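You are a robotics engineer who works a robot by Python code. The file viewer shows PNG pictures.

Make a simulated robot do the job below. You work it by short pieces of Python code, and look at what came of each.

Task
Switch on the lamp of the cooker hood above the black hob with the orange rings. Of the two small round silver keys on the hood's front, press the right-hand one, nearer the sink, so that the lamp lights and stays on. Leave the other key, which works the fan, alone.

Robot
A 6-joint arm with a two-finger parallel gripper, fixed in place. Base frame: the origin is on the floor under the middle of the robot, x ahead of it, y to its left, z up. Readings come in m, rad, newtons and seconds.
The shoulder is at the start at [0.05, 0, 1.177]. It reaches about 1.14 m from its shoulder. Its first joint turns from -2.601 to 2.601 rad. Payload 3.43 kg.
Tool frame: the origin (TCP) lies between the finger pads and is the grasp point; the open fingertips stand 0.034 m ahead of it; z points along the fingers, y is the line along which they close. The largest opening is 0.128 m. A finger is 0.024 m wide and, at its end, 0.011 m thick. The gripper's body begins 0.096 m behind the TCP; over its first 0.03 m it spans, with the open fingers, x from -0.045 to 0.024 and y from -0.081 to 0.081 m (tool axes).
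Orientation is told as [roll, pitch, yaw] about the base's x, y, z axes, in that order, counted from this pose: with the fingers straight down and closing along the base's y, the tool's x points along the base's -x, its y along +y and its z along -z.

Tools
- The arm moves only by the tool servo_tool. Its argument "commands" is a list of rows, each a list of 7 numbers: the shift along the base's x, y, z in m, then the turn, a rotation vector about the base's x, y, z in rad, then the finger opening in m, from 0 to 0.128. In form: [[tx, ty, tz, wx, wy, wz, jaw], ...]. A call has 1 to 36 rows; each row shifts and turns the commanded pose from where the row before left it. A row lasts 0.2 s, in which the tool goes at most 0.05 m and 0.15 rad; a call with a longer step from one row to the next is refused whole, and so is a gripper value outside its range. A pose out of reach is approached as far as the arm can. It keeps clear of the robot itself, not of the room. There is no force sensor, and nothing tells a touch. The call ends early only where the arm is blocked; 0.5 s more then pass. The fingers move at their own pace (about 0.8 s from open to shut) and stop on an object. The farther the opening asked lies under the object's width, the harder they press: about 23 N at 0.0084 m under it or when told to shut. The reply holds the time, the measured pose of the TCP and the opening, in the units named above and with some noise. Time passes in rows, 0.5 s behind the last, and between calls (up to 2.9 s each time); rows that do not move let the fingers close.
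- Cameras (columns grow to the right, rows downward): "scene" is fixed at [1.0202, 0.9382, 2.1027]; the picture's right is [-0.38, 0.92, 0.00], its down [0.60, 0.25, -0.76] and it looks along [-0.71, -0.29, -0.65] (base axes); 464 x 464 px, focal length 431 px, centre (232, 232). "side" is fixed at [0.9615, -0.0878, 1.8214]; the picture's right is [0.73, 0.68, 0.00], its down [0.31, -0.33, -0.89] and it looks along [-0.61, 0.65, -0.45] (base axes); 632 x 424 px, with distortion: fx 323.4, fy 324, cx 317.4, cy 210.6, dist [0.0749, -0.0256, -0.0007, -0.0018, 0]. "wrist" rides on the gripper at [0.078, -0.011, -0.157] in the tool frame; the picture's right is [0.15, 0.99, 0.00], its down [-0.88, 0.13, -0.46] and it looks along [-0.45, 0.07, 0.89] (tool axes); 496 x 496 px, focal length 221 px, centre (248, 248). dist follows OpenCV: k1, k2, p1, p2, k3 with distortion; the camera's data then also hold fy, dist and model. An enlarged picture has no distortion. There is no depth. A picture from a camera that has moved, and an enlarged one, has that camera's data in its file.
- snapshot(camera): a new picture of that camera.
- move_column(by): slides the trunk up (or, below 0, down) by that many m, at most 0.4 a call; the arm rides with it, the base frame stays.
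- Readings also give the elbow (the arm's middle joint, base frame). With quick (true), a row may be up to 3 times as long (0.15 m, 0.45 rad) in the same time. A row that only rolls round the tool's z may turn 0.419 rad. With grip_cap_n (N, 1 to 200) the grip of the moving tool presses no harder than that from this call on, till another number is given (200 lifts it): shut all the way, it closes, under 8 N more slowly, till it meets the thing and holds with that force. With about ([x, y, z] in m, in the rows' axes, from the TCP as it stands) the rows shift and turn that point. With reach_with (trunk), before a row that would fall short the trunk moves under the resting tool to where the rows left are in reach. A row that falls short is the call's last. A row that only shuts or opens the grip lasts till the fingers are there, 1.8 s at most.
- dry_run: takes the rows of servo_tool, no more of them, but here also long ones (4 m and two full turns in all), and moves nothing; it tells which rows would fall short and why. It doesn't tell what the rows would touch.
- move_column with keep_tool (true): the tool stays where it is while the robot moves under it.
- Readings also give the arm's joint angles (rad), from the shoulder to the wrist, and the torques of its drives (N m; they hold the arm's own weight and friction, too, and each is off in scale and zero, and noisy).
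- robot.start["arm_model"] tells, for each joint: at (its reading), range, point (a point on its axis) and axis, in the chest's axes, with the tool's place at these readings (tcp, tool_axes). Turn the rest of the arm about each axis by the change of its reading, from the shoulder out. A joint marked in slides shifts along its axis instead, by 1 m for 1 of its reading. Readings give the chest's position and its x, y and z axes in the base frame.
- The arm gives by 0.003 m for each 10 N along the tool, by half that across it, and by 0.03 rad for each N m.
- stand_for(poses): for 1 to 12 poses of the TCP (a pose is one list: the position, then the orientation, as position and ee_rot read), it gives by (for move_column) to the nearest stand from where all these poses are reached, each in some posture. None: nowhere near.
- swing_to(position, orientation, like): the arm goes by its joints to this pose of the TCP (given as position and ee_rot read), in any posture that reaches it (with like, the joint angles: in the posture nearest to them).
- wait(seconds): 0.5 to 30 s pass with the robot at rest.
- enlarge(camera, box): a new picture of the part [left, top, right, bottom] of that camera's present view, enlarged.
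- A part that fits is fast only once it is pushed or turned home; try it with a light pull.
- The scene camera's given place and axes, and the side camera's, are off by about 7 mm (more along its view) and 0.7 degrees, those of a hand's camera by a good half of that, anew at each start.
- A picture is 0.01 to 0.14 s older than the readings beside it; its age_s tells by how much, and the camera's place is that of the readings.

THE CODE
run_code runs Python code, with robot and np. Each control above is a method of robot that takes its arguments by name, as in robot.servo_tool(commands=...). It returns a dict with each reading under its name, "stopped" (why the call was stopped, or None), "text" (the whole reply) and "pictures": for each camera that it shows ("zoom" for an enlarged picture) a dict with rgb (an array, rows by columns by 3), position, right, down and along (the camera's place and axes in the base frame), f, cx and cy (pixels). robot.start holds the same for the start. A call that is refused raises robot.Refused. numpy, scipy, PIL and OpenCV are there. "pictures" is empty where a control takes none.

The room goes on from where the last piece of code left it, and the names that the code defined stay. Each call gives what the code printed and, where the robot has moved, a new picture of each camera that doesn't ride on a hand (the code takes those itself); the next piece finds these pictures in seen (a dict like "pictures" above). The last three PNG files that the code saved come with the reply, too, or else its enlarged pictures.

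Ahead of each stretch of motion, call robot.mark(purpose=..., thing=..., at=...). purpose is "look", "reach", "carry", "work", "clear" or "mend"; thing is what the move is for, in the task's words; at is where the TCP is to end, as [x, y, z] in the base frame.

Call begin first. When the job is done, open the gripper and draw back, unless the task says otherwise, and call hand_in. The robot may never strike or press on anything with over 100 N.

Request:
begin()

```text
The code runs in /workdir/runs/start0.
t: 0.0
position: [0.7142, 0.4018, 1.1147]
ee_rot: [0.0, 0.0, 0.001]
gripper_width: 0.1279
joint angles: [-0.545, 1.803, 0.0, 0.278, 0.0, -1.803, 0.545]
joint torques: [0.94, 17.54, -2.08, 5.35, 0.13, -0.1, 0.12]
elbow: [0.6311, 0.3531, 1.3359]
trunk travel left (down, up): [-0.652, 0.058]
chest position: [-0.0004, 0.0007, 1.1775]
chest axes: [[1.0, 0.0, 0.0001], [0.0, 1.0, 0.0], [-0.0001, 0.0, 1.0]]
at 0 s; pictures: scene, side
```

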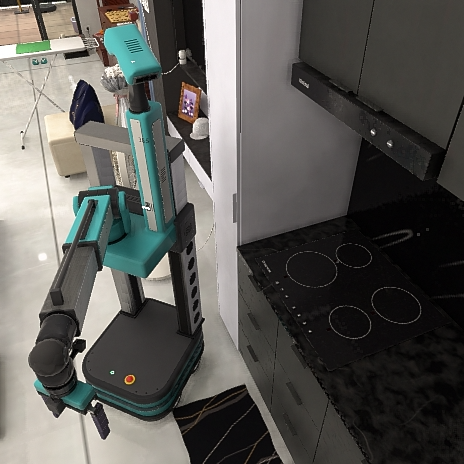

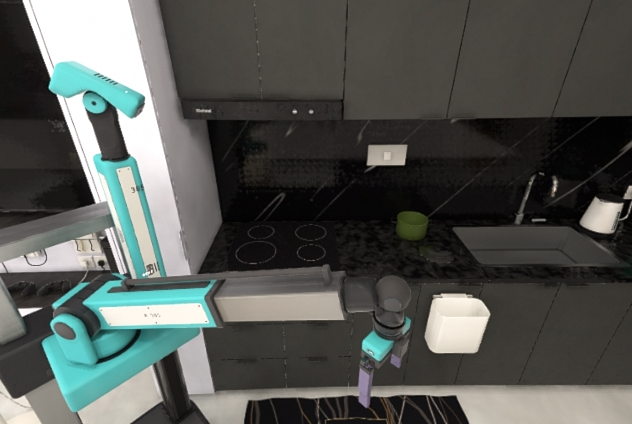

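```python
import pprint
from PIL import Image
s=robot.start
pprint.pprint({k:v for k,v in s.items() if k not in('pictures',)})
for c,p in s['pictures'].items():
    print(c,{k:v for k,v in p.items() if k!='rgb'})
z1=robot.enlarge(camera='scene',box=[350,105,410,165])
z2=robot.enlarge(camera='side',box=[270,80,340,140])
z3=robot.enlarge(camera='side',box=[170,60,390,280])
for z in (z1,z2,z3):
    p=z['pictures']['zoom'];print(p['rgb'].shape,{k:v for k,v in p.items() if k!='rgb'})
```

```text
{'arm_model': {'at': [-0.54402, 1.80223, 0.0, 0.27751, 0.0, -1.80223, 0.54402],
               'axis': [[-0.0001, 0.0, -1.0],
                        [0.5175, -0.8557, -0.0001],
                        [0.0, 0.0, 0.0],
                        [0.8329, 0.5037, 0.2294],
                        [0.8329, 0.5037, 0.2294],
                        [0.5175, -0.8557, 0.0],
                        [-0.0001, 0.0, -1.0]],
               'point': [[0.0501, 0.0, -0.1298],
                         [0.0501, -0.0001, 0.0002],
                         [0.3832, 0.2014, 0.0919],
                         [0.631, 0.3513, 0.1601],
                         [0.631, 0.3513, 0.1601],
                         [0.7142, 0.4016, 0.183],
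                         [0.7142, 0.4016, 0.118]],
               'range': [[-2.56563, 2.56563],
                         [0.66323, 2.40855],
                         [0.0, 0.0],
                         [0.0, 0.38397],
                         [-2.86234, 2.86234],
                         [-2.00713, 2.00713],
                         [-3.00197, 3.00197]],
               'slides': [False, False, False, True, False, False, False],
               'tcp': [0.7142, 0.4016, -0.063],
               'tool_axes': [[-1.0, 0.0, 0.0001],
                             [0.0, 1.0, 0.0],
                             [-0.0001, 0.0, -1.0]]},
 'chest axes': [[1.0, 0.0, 0.0001], [0.0, 1.0, 0.0], [-0.0001, 0.0, 1.0]],
 'chest position': [-0.0004, 0.0007, 1.1775],
 'ee_rot': [0.0, 0.0, 0.001],
 'elbow': [0.6311, 0.3531, 1.3359],
 'gripper_width': 0.1279,
 'joint angles': [-0.545, 1.803, 0.0, 0.278, 0.0, -1.803, 0.545],
 'joint torques': [0.94, 17.54, -2.08, 5.35, 0.13, -0.1, 0.12],
 'position': [0.7142, 0.4018, 1.1147],
 'stopped': None,
 't': 0.0,
 'text': 't: 0.0\n'
         'position: [0.7142, 0.4018, 1.1147]\n'
         'ee_rot: [0.0, 0.0, 0.001]\n'
         'gripper_width: 0.1279\n'
         'joint angles: [-0.545, 1.803, 0.0, 0.278, 0.0, -1.803, 0.545]\n'
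         'joint torques: [0.94, 17.54, -2.08, 5.35, 0.13, -0.1, 0.12]\n'
         'elbow: [0.6311, 0.3531, 1.3359]\n'
         'trunk travel left (down, up): [-0.652, 0.058]\n'
         'chest position: [-0.0004, 0.0007, 1.1775]\n'
         'chest axes: [[1.0, 0.0, 0.0001], [0.0, 1.0, 0.0], [-0.0001, 0.0, '
         '1.0]]',
 'trunk travel left (down, up)': [-0.652, 0.058]}
scene {'position': array([1.0202, 0.9382, 2.1027]), 'right': array([-0.3809,  0.9246,  0.    ]), 'down': array([ 0.5982,  0.2464, -0.7625]), 'along': array([-0.7051, -0.2904, -0.647 ]), 'f': 430.6, 'cx': 232.0, 'cy': 232.0, 'age_s': 0.036}
wrist {'position': array([0.6369, 0.3906, 1.2729]), 'right': array([-1.475e-01,  9.890e-01, -8.000e-04]), 'down': array([0.8804, 0.1317, 0.4557]), 'along': array([ 0.4508,  0.0665, -0.8901]), 'f': 220.6, 'cx': 248.0, 'cy': 248.0, 'age_s': 0.034}
side {'position': array([ 0.9615, -0.0878,  1.8214]), 'right': array([0.7299, 0.6836, 0.    ]), 'down': array([ 0.3099, -0.331 , -0.8913]), 'along': array([-0.6093,  0.6505, -0.4534]), 'f': 323.4, 'cx': 317.4, 'cy': 210.6, 'fy': 324.0, 'dist': array([ 0.0749, -0.0256, -0.0007, -0.0018,  0.    ]), 'model': 'radial', 'age_s': 0.044}
(464, 464, 3) {'position': array([1.0202, 0.9382, 2.1027]), 'right': array([-0.3809,  0.9246,  0.    ]), 'down': array([ 0.5982,  0.2464, -0.7625]), 'along': array([-0.7051, -0.2904, -0.647 ]), 'f': 3330.2, 'cx': -912.5, 'cy': 982.1, 'age_s': 0.036}
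(421, 632, 3) {'position': array([ 0.9615, -0.0878,  1.8214]), 'right': array([0.7299, 0.6836, 0.    ]), 'down': array([ 0.3099, -0.331 , -0.8913]), 'along': array([-0.6093,  0.6505, -0.4534]), 'f': 2317.8, 'cx': 403.8, 'cy': 923.1, 'age_s': 0.044}
(421, 632, 3) {'position': array([ 0.9615, -0.0878,  1.8214]), 'right': array([0.7299, 0.6836, 0.    ]), 'down': array([ 0.3099, -0.331 , -0.8913]), 'along': array([-0.6093,  0.6505, -0.4534]), 'f': 628.5, 'cx': 386.4, 'cy': 287.2, 'age_s': 0.044}
at 0 s; pictures: 002_zoom.png, 003_zoom.png, 004_zoom.png
```

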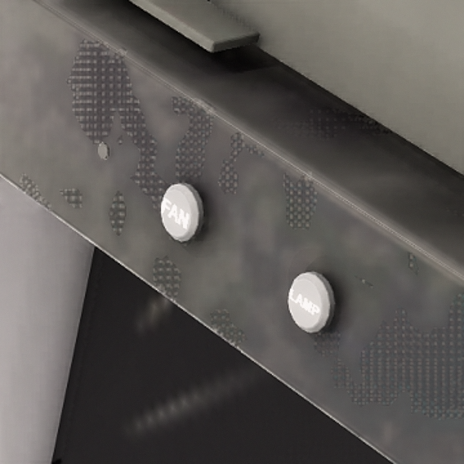

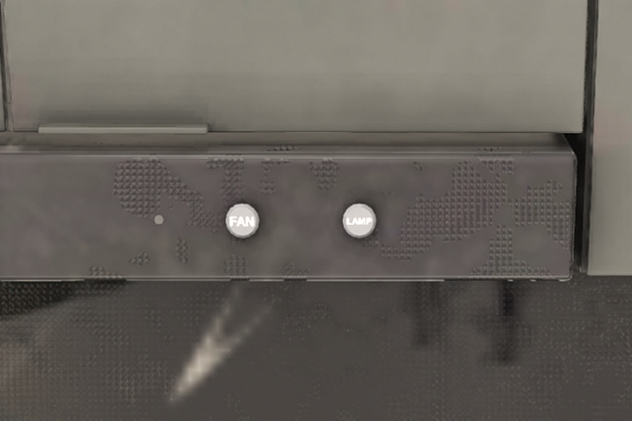

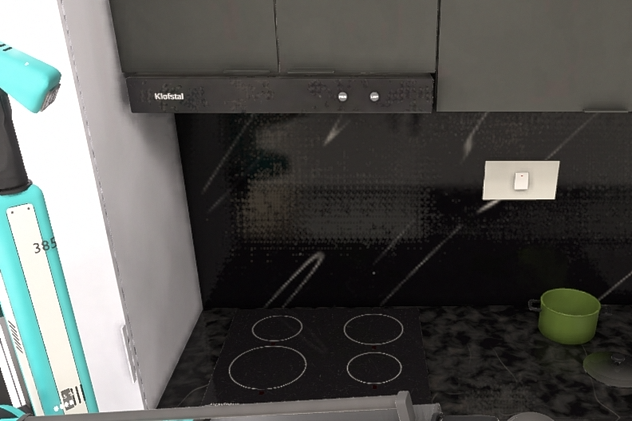

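```python
def ray(p,u,v):
    d=p['along']+p['right']*(u-p['cx'])/p['f']+p['down']*(v-p['cy'])/p['f']
    return np.array(p['position']),d/np.linalg.norm(d)
def tri(rs):
    A=np.zeros((3,3));b=np.zeros(3)
    for o,d in rs:
        M=np.eye(3)-np.outer(d,d);A+=M;b+=M@o
    x=np.linalg.solve(A,b)
    return x,[np.linalg.norm(np.cross(x-o,d)) for o,d in rs]
def proj(p,x):
    r=np.array(x)-p['position']
    return np.array([p['cx']+p['f']*r@p['right']/(r@p['along']),p['cy']+p['f']*r@p['down']/(r@p['along'])])
P1=z1['pictures']['zoom'];P2=z2['pictures']['zoom']
print('lamp',tri([ray(P1,309,302),ray(P2,359,220.5)]))
print('fan',tri([ray(P1,180,212),ray(P2,242,220.5)]))
print('dot',tri([ray(P1,103,151),ray(P2,158.5,219.5)]))
a=robot.enlarge(camera='scene',box=[280,45,460,225])['pictures']['zoom']
b=robot.enlarge(camera='side',box=[170,60,360,160])['pictures']['zoom']
c=robot.enlarge(camera='scene',box=[240,215,460,395])['pictures']['zoom']
```

```text
lamp (array([-0.03454928,  0.93645691,  1.56691715]), [np.float64(8.299566605285653e-05), np.float64(8.299566605337006e-05)])
fan (array([-0.08448787,  0.88779593,  1.56657496]), [np.float64(0.0007327992149571998), np.float64(0.0007327992149567945)])
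dot (array([-0.1228196 ,  0.85557528,  1.56619257]), [np.float64(0.0012655885288381454), np.float64(0.0012655885288383707)])
at 0 s; pictures: 005_zoom.png, 006_zoom.png, 007_zoom.png
```

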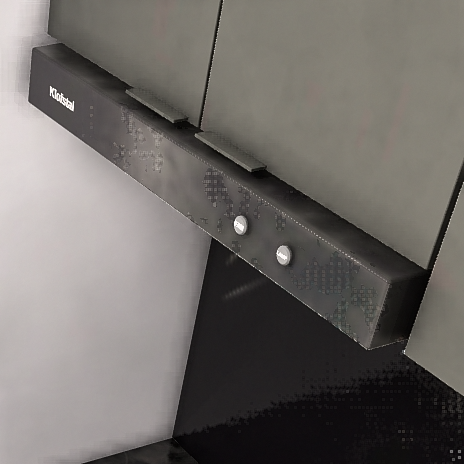

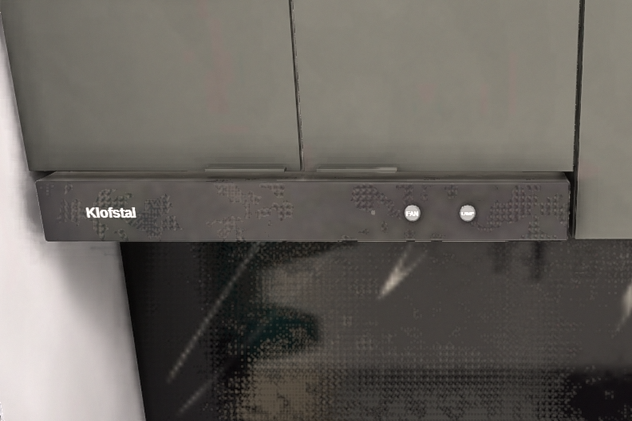

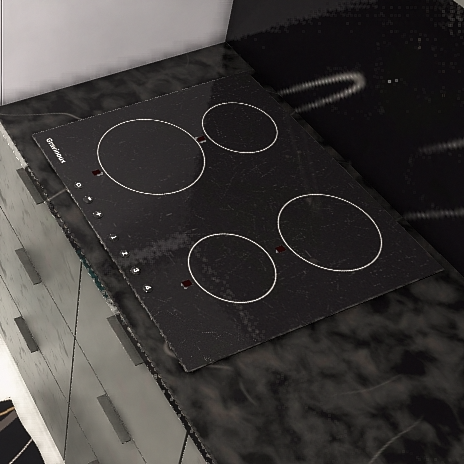

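```python
pts={'TL':((32,48),(36,181)),'BL':((28,102),(46,240)),'TR':((389,281),(571,181)),'BR':((369,349),(568,239)),'logo':((62,98),(111,213)),'lamp':((283,255.5),(467.5,213)),'fan':((240.5,225),(412.5,213))}
X={}
for k,(u,v) in pts.items():
    X[k],e=tri([ray(a,*u),ray(b,*v)]);print(k,X[k].round(4),np.round(e,4))
for k1,k2 in(('TL','TR'),('BL','BR'),('logo','lamp')):
    d=X[k2]-X[k1];print(np.linalg.norm(d),np.degrees(np.arctan2(d[1],d[0])))
w=robot.snapshot(camera='wrist')['pictures']['wrist']
Image.fromarray(w['rgb']).save('w0.png')
g=robot.enlarge(camera='side',box=[330,290,450,420])['pictures']['zoom']
Image.fromarray(g['rgb']).save('g0.png')
g=robot.enlarge(camera='scene',box=[20,330,140,450])['pictures']['zoom']
Image.fromarray(g['rgb']).save('g1.png')
```

```text
TL [-0.4201  0.5641  1.6021] [0.0056 0.0056]
BL [-0.4229  0.5646  1.5294] [0.0055 0.0055]
TR [0.0582 1.028  1.6066] [0.0011 0.0011]
BR [0.054  1.0309 1.5338] [0.0011 0.0011]
logo [-0.3596  0.6251  1.5646] [0.0037 0.0037]
lamp [-0.0338  0.9361  1.5671] [0.0001 0.0001]
fan [-0.0841  0.8878  1.5669] [0.0005 0.0005]
0.6662334005140046 44.12523353487442
0.6669179603412129 44.354793434152825
0.45043647177765084 43.659758674167044
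at 0 s; pictures: w0.png, g0.png, g1.png
```

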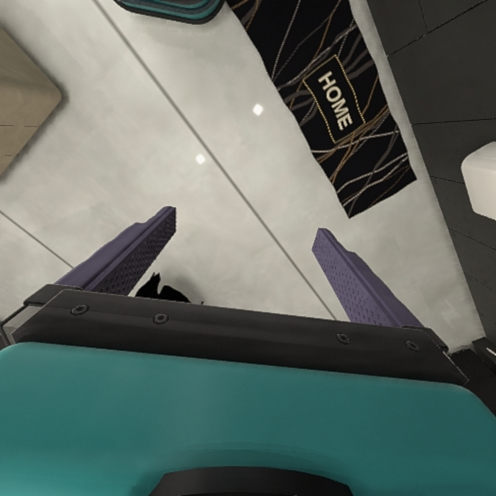

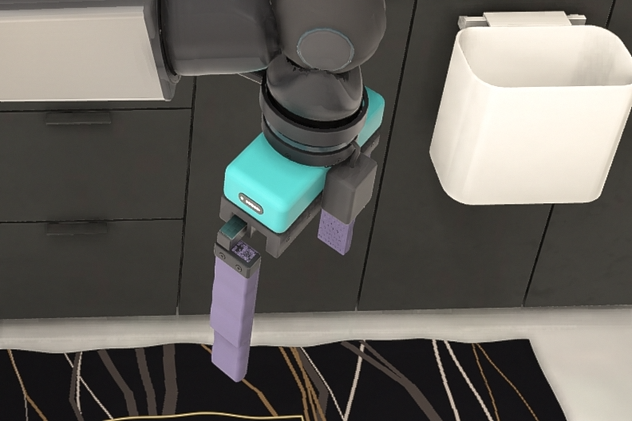

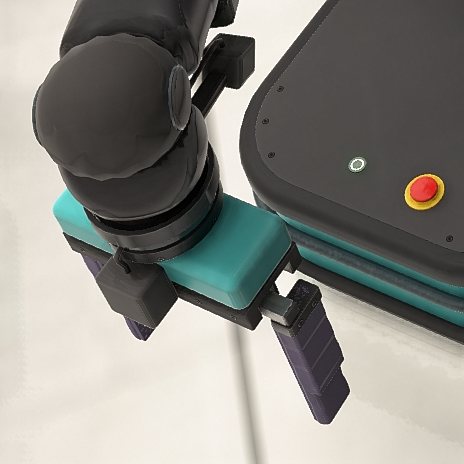

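```python
from scipy.spatial.transform import Rotation as Ro, Slerp
from scipy.optimize import least_squares
am=s['arm_model'];chest=np.array(s['chest position'])
Rd=np.diag([-1.,1,-1])
def Rof(e): return Ro.from_euler('xyz',e).as_matrix()@Rd
def fk(q):
    R=np.eye(3);t=np.zeros(3)
    for i in range(7):
        ax=np.array(am['axis'][i]);d=q[i]-am['at'][i]
        if np.linalg.norm(ax)<.5: continue
        ax=ax/np.linalg.norm(ax)
        if am['slides'][i]: t=t+R@ax*d
        else:
            Ri=Ro.from_rotvec(ax*d).as_matrix();p=np.array(am['point'][i])
            t=t+R@(p-Ri@p);R=R@Ri
    return R@np.array(am['tcp'])+t+chest,R@np.array(am['tool_axes']).T
def ik(p,R,q0):
    def f(q):
        pp,RR=fk(q);return np.r_[pp-p,0.3*Ro.from_matrix(RR@R.T).as_rotvec(),q[2]]
    return least_squares(f,q0).x
ang=np.radians(44.1)
tl=np.array([np.cos(ang),np.sin(ang),0]);n=np.array([-np.sin(ang),np.cos(ang),0]);Z=np.array([0,0,1.])
key=np.array([-0.0342,0.9363,1.567])
R1=np.column_stack([-Z,np.cross(n,-Z),n])
p1=key-n*(0.034+0.08)
p0=np.array(s['position']);R0=Rof(s['ee_rot']);q0=np.array(s['joint angles'])
def plan(p0,R0,p1,R1,N,j0,j1):
    u=np.linspace(0,1,N+1)
    # trapezoid-like smooth profile
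    v=np.minimum(1,np.minimum((np.arange(N)+.7)/4,(N-np.arange(N)-.3)/5));w=np.r_[0,np.cumsum(v)]/v.sum()
    Rs=Slerp([0,1],Ro.from_matrix([R0,R1]))(np.clip(w,0,1)).as_matrix()
    return [p0+(p1-p0)*x for x in w],Rs,w
ps,Rs,w=plan(p0,R0,p1,R1,26,0,0)
q=q0.copy()
for p,R in zip(ps,Rs):
    q=ik(p,R,q);print(p.round(3),q.round(2),round((p-key)@n,3))
```

```text
[0.714 0.402 1.115] [-0.54  1.8   0.    0.28 -0.   -1.8   0.54] -0.905
[0.709 0.405 1.118] [-0.55  1.81 -0.    0.27  0.01 -1.8   0.54] -0.898
[0.696 0.414 1.127] [-0.56  1.82  0.    0.26  0.03 -1.78  0.52] -0.883
[0.675 0.428 1.141] [-0.58  1.85 -0.    0.24  0.07 -1.76  0.49] -0.859
[0.647 0.447 1.16 ] [-0.6   1.88 -0.    0.22  0.12 -1.72  0.45] -0.825
[0.616 0.468 1.181] [-0.63  1.91 -0.    0.2   0.17 -1.69  0.41] -0.789
[0.586 0.489 1.201] [-0.66  1.94 -0.    0.18  0.22 -1.65  0.37] -0.753
[0.555 0.509 1.222] [-0.69  1.97  0.    0.17  0.28 -1.61  0.33] -0.717
[0.525 0.53  1.243] [-0.73  2.   -0.    0.15  0.33 -1.57  0.29] -0.681
[0.494 0.551 1.263] [-0.76  2.02 -0.    0.14  0.39 -1.53  0.25] -0.645
[0.464 0.571 1.284] [-0.8   2.04  0.    0.13  0.44 -1.49  0.2 ] -0.609
[0.433 0.592 1.305] [-0.83  2.06  0.    0.12  0.49 -1.44  0.15] -0.573
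[0.403 0.613 1.325] [-0.87  2.08  0.    0.12  0.54 -1.4   0.1 ] -0.536
[0.372 0.633 1.346] [-0.91  2.09 -0.    0.11  0.59 -1.35  0.04] -0.5
[0.341 0.654 1.367] [-0.95  2.1   0.    0.12  0.65 -1.3  -0.03] -0.464
[0.311 0.675 1.387] [-0.99  2.1   0.    0.12  0.7  -1.26 -0.1 ] -0.428
[0.28  0.695 1.408] [-1.03  2.11  0.    0.13  0.76 -1.21 -0.18] -0.392
[0.25  0.716 1.429] [-1.07  2.11  0.    0.13  0.82 -1.17 -0.27] -0.356
[0.219 0.737 1.449] [-1.11  2.11 -0.    0.15  0.89 -1.14 -0.36] -0.32
[0.189 0.757 1.47 ] [-1.15  2.1  -0.    0.16  0.95 -1.11 -0.46] -0.284
[0.158 0.778 1.491] [-1.19  2.1  -0.    0.18  1.02 -1.09 -0.57] -0.248
[0.128 0.799 1.511] [-1.23  2.09 -0.    0.2   1.09 -1.07 -0.68] -0.211
[0.099 0.818 1.531] [-1.27  2.09 -0.    0.23  1.16 -1.07 -0.79] -0.178
[0.076 0.833 1.546] [-1.29  2.08 -0.    0.25  1.21 -1.08 -0.87] -0.151
[0.06  0.845 1.557] [-1.31  2.08  0.    0.26  1.24 -1.08 -0.93] -0.131
[0.049 0.852 1.564] [-1.32  2.08  0.    0.27  1.27 -1.09 -0.97] -0.119
[0.045 0.854 1.567] [-1.33  2.08 -0.    0.28  1.27 -1.09 -0.99] -0.114
at 0 s; pictures: none, as the robot has not moved
```

```python
def rows_of(ps,Rs,jaws):
    return [list(map(float,np.r_[ps[i+1]-ps[i],Ro.from_matrix(Rs[i+1]@Rs[i].T).as_rotvec(),jaws[i]])) for i in range(len(ps)-1)]
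jaws=np.clip(0.128*(1-(np.arange(26)+1)/12),0,0.128)
rows=rows_of(ps,Rs,jaws)
print(np.max(np.linalg.norm(np.array(rows)[:,:3],axis=1)),np.max(np.linalg.norm(np.array(rows)[:,3:6],axis=1)))
d=robot.dry_run(commands=rows);print(d['text'])
```

```text
0.04227387547245775 0.11791036170005234
every row is in reach
at 0 s; pictures: scene, side
```

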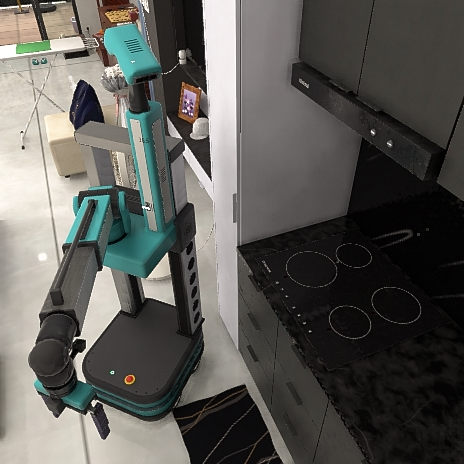

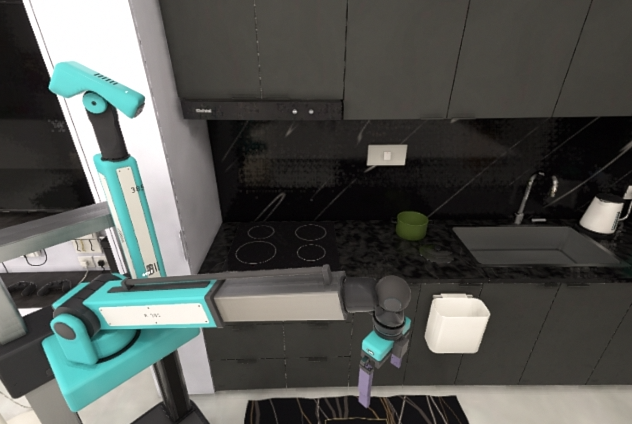

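```python
base_scene=seen['scene']['rgb'].copy();base_side=seen['side']['rgb'].copy()
robot.mark(purpose='reach',thing='right-hand silver key (lamp) of the cooker hood',at=[float(x) for x in p1])
r=robot.servo_tool(commands=rows);print(r['text'])
w1=robot.snapshot(camera='wrist')['pictures']['wrist']
print({k:v for k,v in w1.items() if k!='rgb'})
Image.fromarray(w1['rgb']).save('w1.png')
uv=proj(w1,key);print(uv)
wz=robot.enlarge(camera='wrist',box=[int(uv[0]-80),int(uv[1]-70),int(uv[0]+80),int(uv[1]+90)])['pictures']['zoom']
Image.fromarray(wz['rgb']).save('wz.png')
sz=robot.enlarge(camera='scene',box=[320,100,420,200])['pictures']['zoom']
Image.fromarray(sz['rgb']).save('sz.png')
```

```text
t: 5.7
position: [0.0439, 0.8549, 1.5662]
ee_rot: [-1.621, -1.569, -2.325]
gripper_width: 0.0
joint angles: [-1.333, 2.08, 0.0, 0.279, 1.272, -1.084, -0.99]
joint torques: [1.73, 16.14, -2.02, 11.07, 0.83, 0.6, 0.06]
elbow: [0.1911, 0.5893, 1.519]
joints allow a turn about the tool's z of: [4.014, -1.92]
trunk travel left (down, up): [-0.652, 0.058]
chest position: [-0.0005, 0.0007, 1.1775]
chest axes: [[1.0, 0.0, 0.0002], [0.0, 1.0, -0.0001], [-0.0002, 0.0001, 1.0]]
{'position': array([0.1613, 0.7511, 1.489 ]), 'right': array([-0.7115, -0.6868, -0.1484]), 'down': array([ 0.2213, -0.4194,  0.8804]), 'along': array([-0.6669,  0.5936,  0.4505]), 'f': 220.6, 'cx': 248.0, 'cy': 248.0, 'age_s': 0.017}
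[248.26243497 206.14220244]
at 6 s; pictures: scene, side, w1.png, wz.png, sz.png
```

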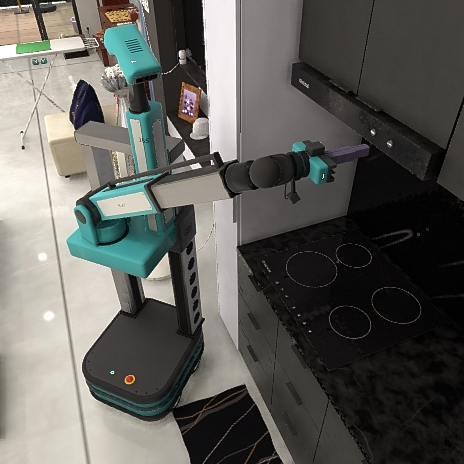

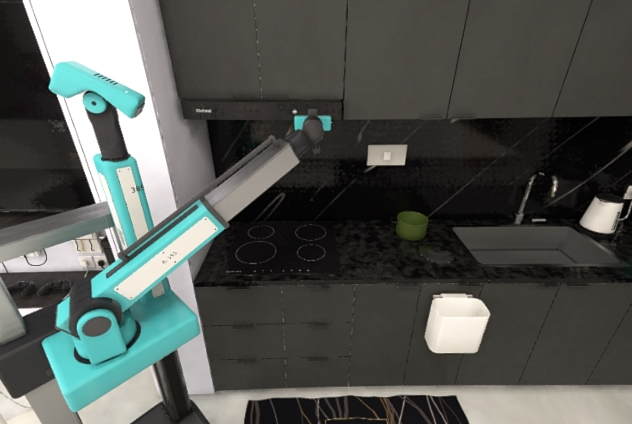

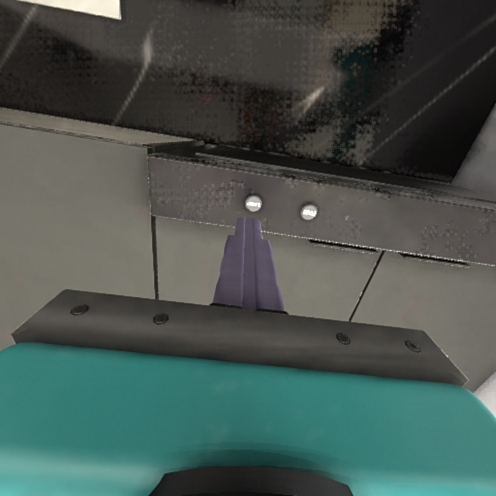

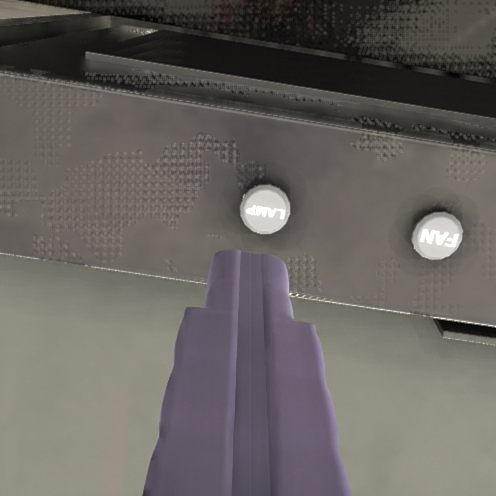

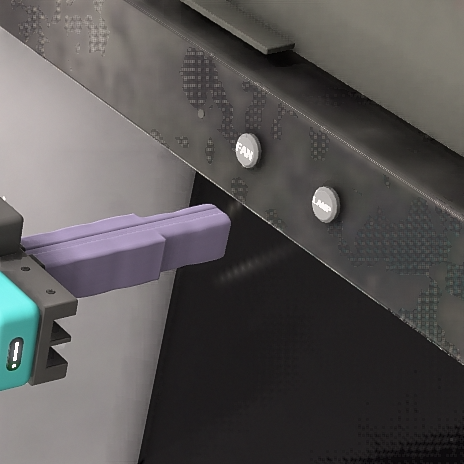

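```python
import cv2
pc=np.array(r['position']);Rc=Rof(r['ee_rot']);print(Rc.round(3),R1.round(3))
def overlay(p,pts,name,sc=2):
    im=cv2.resize(p['rgb'].copy(),None,fx=sc,fy=sc,interpolation=cv2.INTER_CUBIC)
    for x,c in pts:
        u=proj(p,x)*sc;cv2.circle(im,(int(round(u[0])),int(round(u[1]))),3,c,-1)
    Image.fromarray(im).save(name)
tips=[pc+Rc@np.array([x,y,0.034]) for x in(-.012,.012) for y in(-.011,0,.011)]
fan=np.array([-0.0843,0.8878,1.5667])
pp=[(t,(255,0,0)) for t in tips]+[(key,(0,255,0)),(fan,(0,255,0))]
overlay(wz,pp,'o1.png');overlay(sz,pp,'o2.png')
for t in tips: print(proj(wz,t).round(1),proj(sz,t).round(1))
print(proj(wz,key),proj(wz,fan),proj(sz,key),proj(sz,fan))
print('lamp',tri([ray(wz,265.5,209.5),ray(sz,325,204.5)]))
print('fan',tri([ray(wz,437.5,236),ray(sz,247,150.5)]))
sd=robot.enlarge(camera='side',box=[270,90,350,160])['pictures']['zoom']
overlay(sd,pp,'o3.png',1)
```

```text
[[ 0.001 -0.72  -0.694]
 [ 0.001 -0.694  0.72 ]
 [-1.    -0.002  0.   ]] [[-0.    -0.718 -0.696]
 [-0.    -0.696  0.718]
 [-1.     0.     0.   ]]
[209.2 321.4] [218.5 221.7]
[244.7 326.2] [206.3 212.1]
[279.9 330.9] [194.2 202.7]
[219.2 247.3] [209.4 261.6]
[256.6 252.6] [197.4 251.9]
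[293.7 257.8] [185.7 242.3]
[248.813596   217.43323776] [417.3705604  241.47512776] [324.29077259 204.42015537] [247.27826568 149.11344159]
lamp (array([-0.04219628,  0.93612004,  1.56367568]), [np.float64(0.0008527417989729468), np.float64(0.0008527417989730291)])
fan (array([-0.09264683,  0.88593966,  1.56312663]), [np.float64(0.0019835682898165156), np.float64(0.0019835682898166596)])
at 6 s; pictures: o1.png, o2.png, o3.png
```

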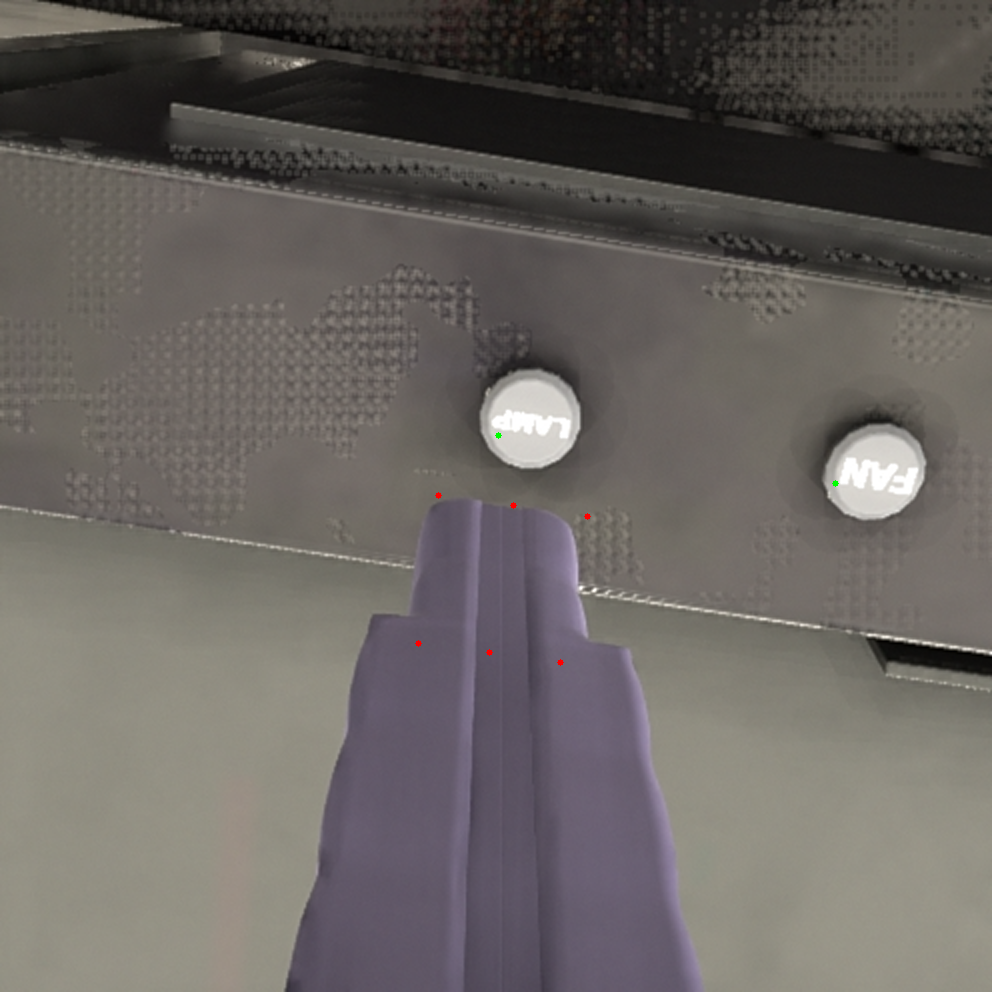

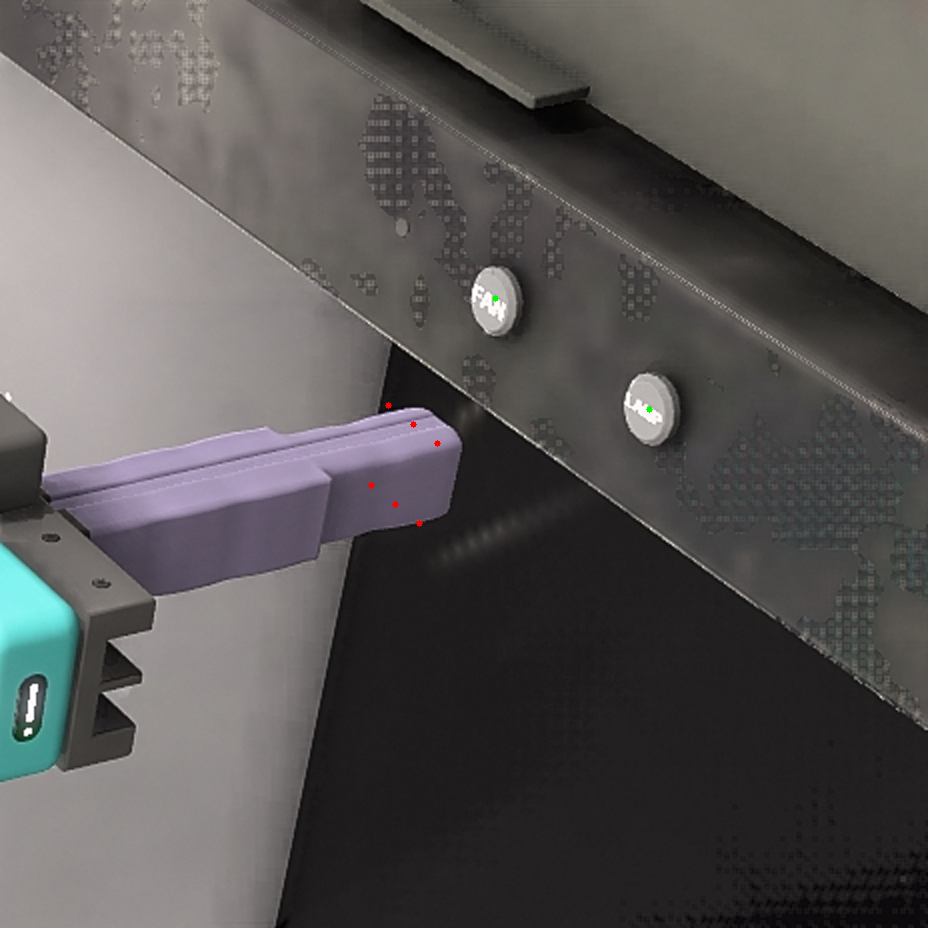

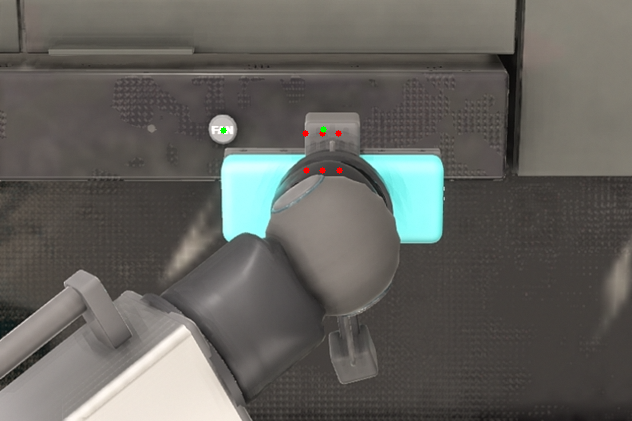

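```python
def loc(x): d=x-pc; return np.array([d@tl,d[2],d@n-0.034]).round(4)
print(proj(sd,pc+Rc@np.array([0,0,-0.11])))
for ow in ((-5.5,0.5),(-5.5,-3)):
  for os_ in ((13,-4.5),(15,-4.5),(11,-4)):
    L,e=tri([ray(wz,265-ow[0],210.5-ow[1]),ray(sz,323.5-os_[0],205-os_[1])])
    F,e2=tri([ray(wz,437-ow[0],236.5-ow[1]),ray(sz,245.5-os_[0],151-os_[1])])
    print(ow,os_,L.round(4),loc(L),np.round(e,4),loc(F),np.round(e2,4),np.linalg.norm(L-F).round(4))
# side camera: lateral check
du=332.5-proj(sd,pc+Rc@np.array([0,0,-0.11]))[0]
F,e=tri([ray(sd,222.5-du,129.5),ray(sz,245.5-13,151+4.5)]);print(du,loc(F),e)
zz=robot.enlarge(camera='scene',box=[345,125,400,180])['pictures']['zoom']
overlay(zz,pp,'o2.png')
```

```text
[321.03984643 198.27633532]
(-5.5, 0.5) (13, -4.5) [-0.0378  0.9294  1.5614] [-0.0068 -0.0048  0.0764] [0.0008 0.0008] [-0.0763 -0.0052  0.0745] [0.0011 0.0011] 0.0695
(-5.5, 0.5) (15, -4.5) [-0.0371  0.9286  1.5613] [-0.0069 -0.0049  0.0753] [0.0006 0.0006] [-0.0762 -0.0053  0.0733] [0.0007 0.0007] 0.0693
(-5.5, 0.5) (11, -4) [-0.0386  0.9303  1.5616] [-0.0068 -0.0046  0.0775] [0.001 0.001] [-0.0765 -0.005   0.0757] [0.0013 0.0013] 0.0697
(-5.5, -3) (13, -4.5) [-0.0371  0.9291  1.5622] [-0.0066 -0.004   0.0757] [0.0014 0.0014] [-0.0759 -0.0044  0.0736] [0.0016 0.0016] 0.0694
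(-5.5, -3) (15, -4.5) [-0.0365  0.9282  1.5621] [-0.0067 -0.0041  0.0746] [0.0011 0.0011] [-0.0759 -0.0045  0.0725] [0.0013 0.0013] 0.0692
(-5.5, -3) (11, -4) [-0.0379  0.9299  1.5624] [-0.0066 -0.0038  0.0768] [0.0015 0.0015] [-0.0761 -0.0042  0.0748] [0.0019 0.0019] 0.0696
11.46015357121206 [-0.0757 -0.0017  0.0741] [np.float64(0.003582616649049217), np.float64(0.0035826166490495024)]
at 6 s; pictures: o2.png
```

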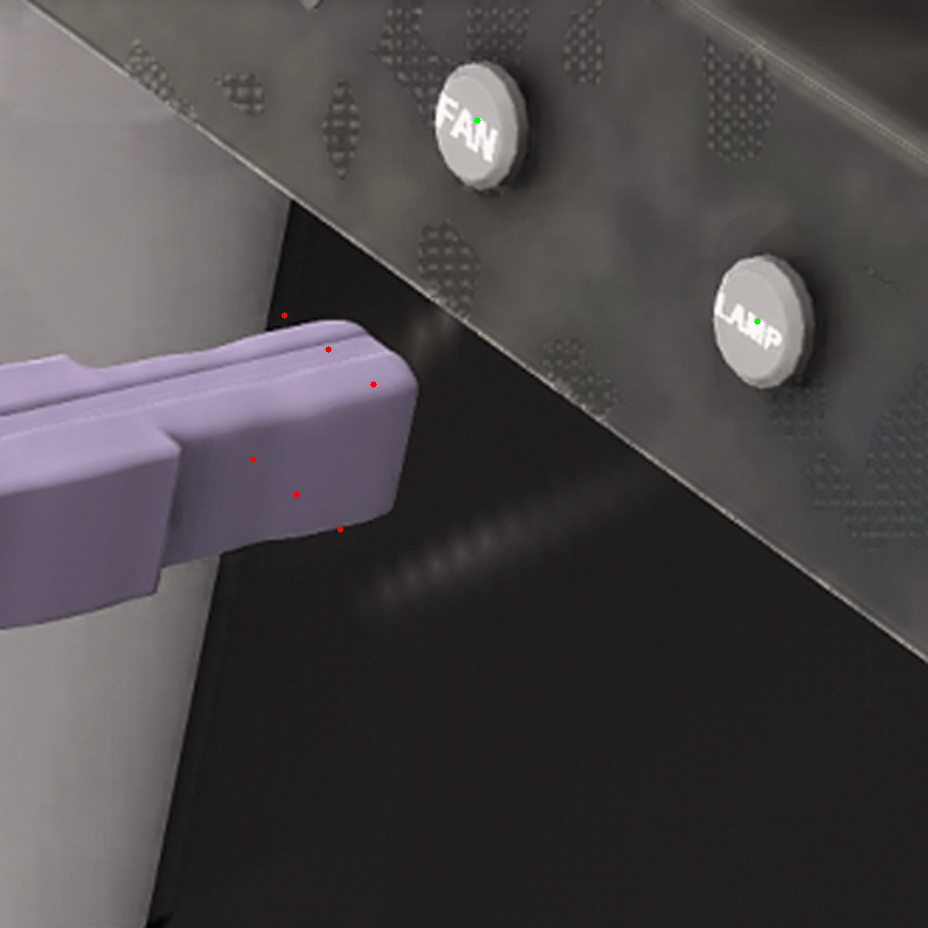

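```python
lat=-0.0067*tl-0.0043*Z
fw=[0.012,0.022,0.019,0.011,0.006,0.004,0.004,0.003]
fl=[0.25,0.4,0.3,0.05,0,0,0,0]
rows=[list(map(float,np.r_[n*f+lat*l,0,0,0,0])) for f,l in zip(fw,fl)]
pe=pc+lat+n*sum(fw)
robot.mark(purpose='work',thing='right-hand silver key (lamp) of the cooker hood',at=[float(x) for x in pe])
r2=robot.servo_tool(commands=rows);print(r2['text'])
print('cmd',loc(pe),'got',loc(np.array(r2['position'])))
w2=robot.snapshot(camera='wrist')['pictures']['wrist']
Image.fromarray(w2['rgb']).save('w2.png')
wz2=robot.enlarge(camera='wrist',box=[170,160,370,360])['pictures']['zoom']
Image.fromarray(wz2['rgb']).save('wz2.png')
zz2=robot.enlarge(camera='scene',box=[350,115,410,175])['pictures']['zoom']
Image.fromarray(zz2['rgb']).save('zz2.png')
```

```text
t: 7.6
position: [-0.0155, 0.9061, 1.5627]
ee_rot: [-0.858, -1.569, -3.084]
gripper_width: 0.0
joint angles: [-1.428, 2.053, 0.0, 0.312, 1.225, -1.0, -0.988]
joint torques: [-2.15, 16.04, -1.7, 17.55, 0.85, 1.73, 0.02]
elbow: [0.1448, 0.6402, 1.5136]
joints allow a turn about the tool's z of: [4.014, -1.92]
trunk travel left (down, up): [-0.652, 0.058]
chest position: [0.0013, -0.0005, 1.1787]
chest axes: [[1.0, 0.0, -0.0005], [0.0, 1.0, 0.0009], [0.0005, -0.0009, 1.0]]
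cmd [-0.0067 -0.0043  0.047 ] got [-0.007  -0.0035  0.0441]
at 8 s; pictures: scene, side, w2.png, wz2.png, zz2.png
```

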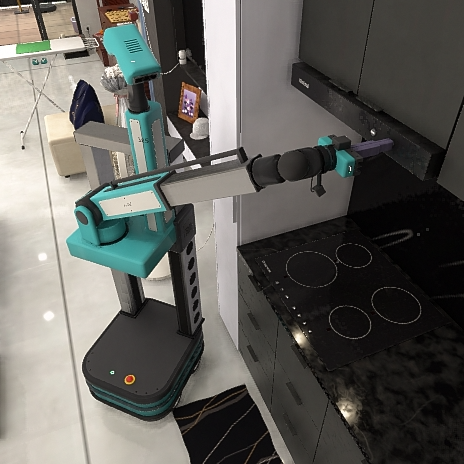

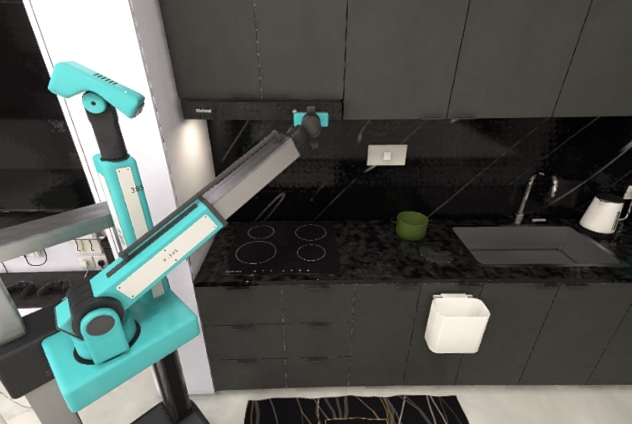

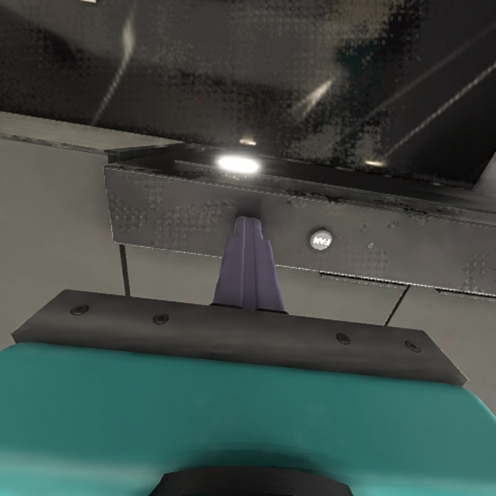

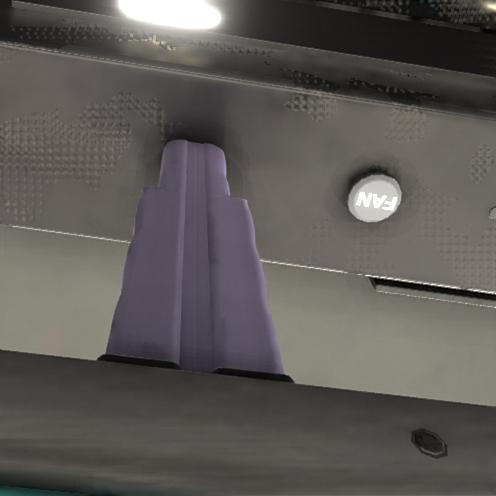

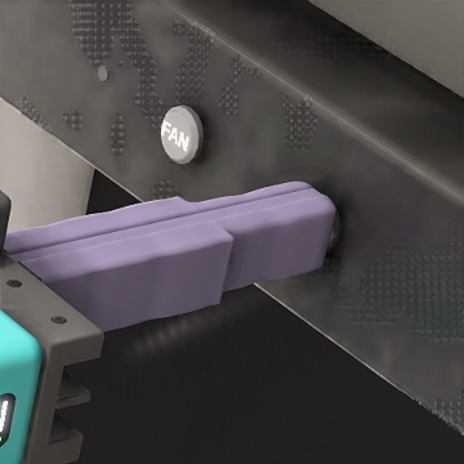

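```python
bk=[0.008,0.02,0.032,0.036,0.034,0.026,0.016,0.008]
jw=[0,0,0,0.03,0.065,0.1,0.128,0.128]
rows=[list(map(float,np.r_[-n*f,0,0,0,j])) for f,j in zip(bk,jw)]
robot.mark(purpose='clear',thing='right-hand silver key (lamp) of the cooker hood',at=[float(x) for x in pe-n*sum(bk)])
r3=robot.servo_tool(commands=rows);print(r3['text'])
w3=robot.snapshot(camera='wrist')['pictures']['wrist']
Image.fromarray(w3['rgb']).save('w3.png')
zz3=robot.enlarge(camera='scene',box=[350,105,410,165])['pictures']['zoom']
Image.fromarray(zz3['rgb']).save('zz3.png')
```

```text
t: 9.7
position: [0.1093, 0.7811, 1.5614]
ee_rot: [-2.435, -1.57, -1.51]
gripper_width: 0.1278
joint angles: [-1.208, 2.108, 0.0, 0.232, 1.335, -1.196, -0.991]
joint torques: [1.4, 14.52, -1.92, 12.02, 0.84, 0.59, 0.02]
elbow: [0.2515, 0.5221, 1.51]
joints allow a turn about the tool's z of: [4.014, -1.92]
trunk travel left (down, up): [-0.652, 0.058]
chest position: [-0.0006, 0.0003, 1.1772]
chest axes: [[1.0, 0.0, 0.0002], [0.0, 1.0, -0.0001], [-0.0002, 0.0001, 1.0]]
at 10 s; pictures: scene, side, w3.png, zz3.png
```

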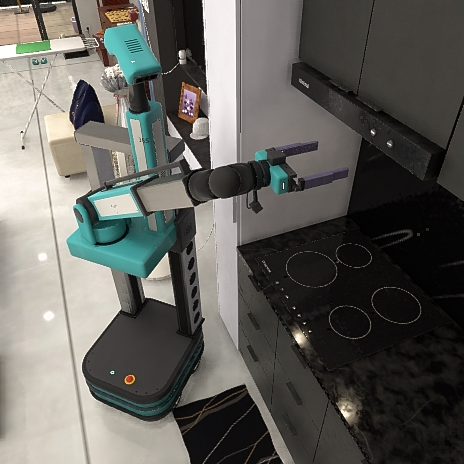

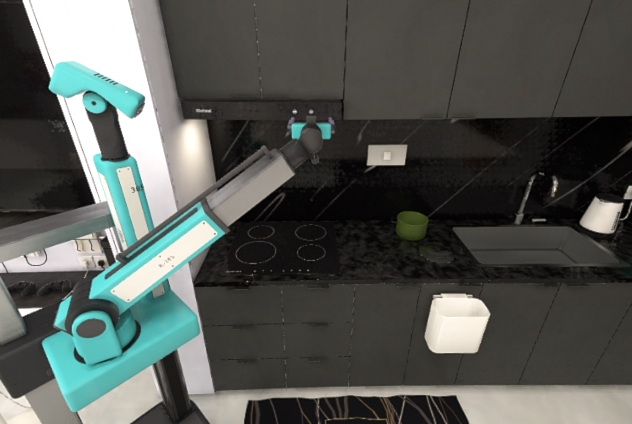

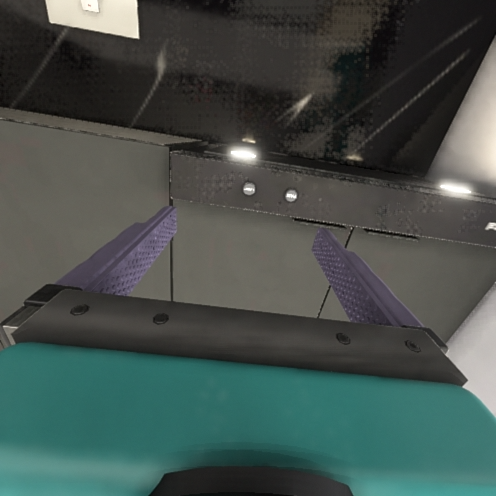

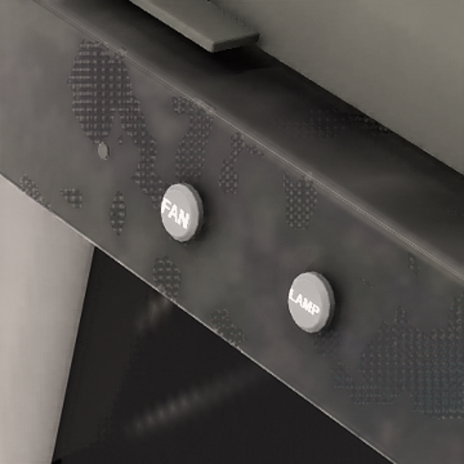

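Request:
hand_in()

```text
Handed in.
```

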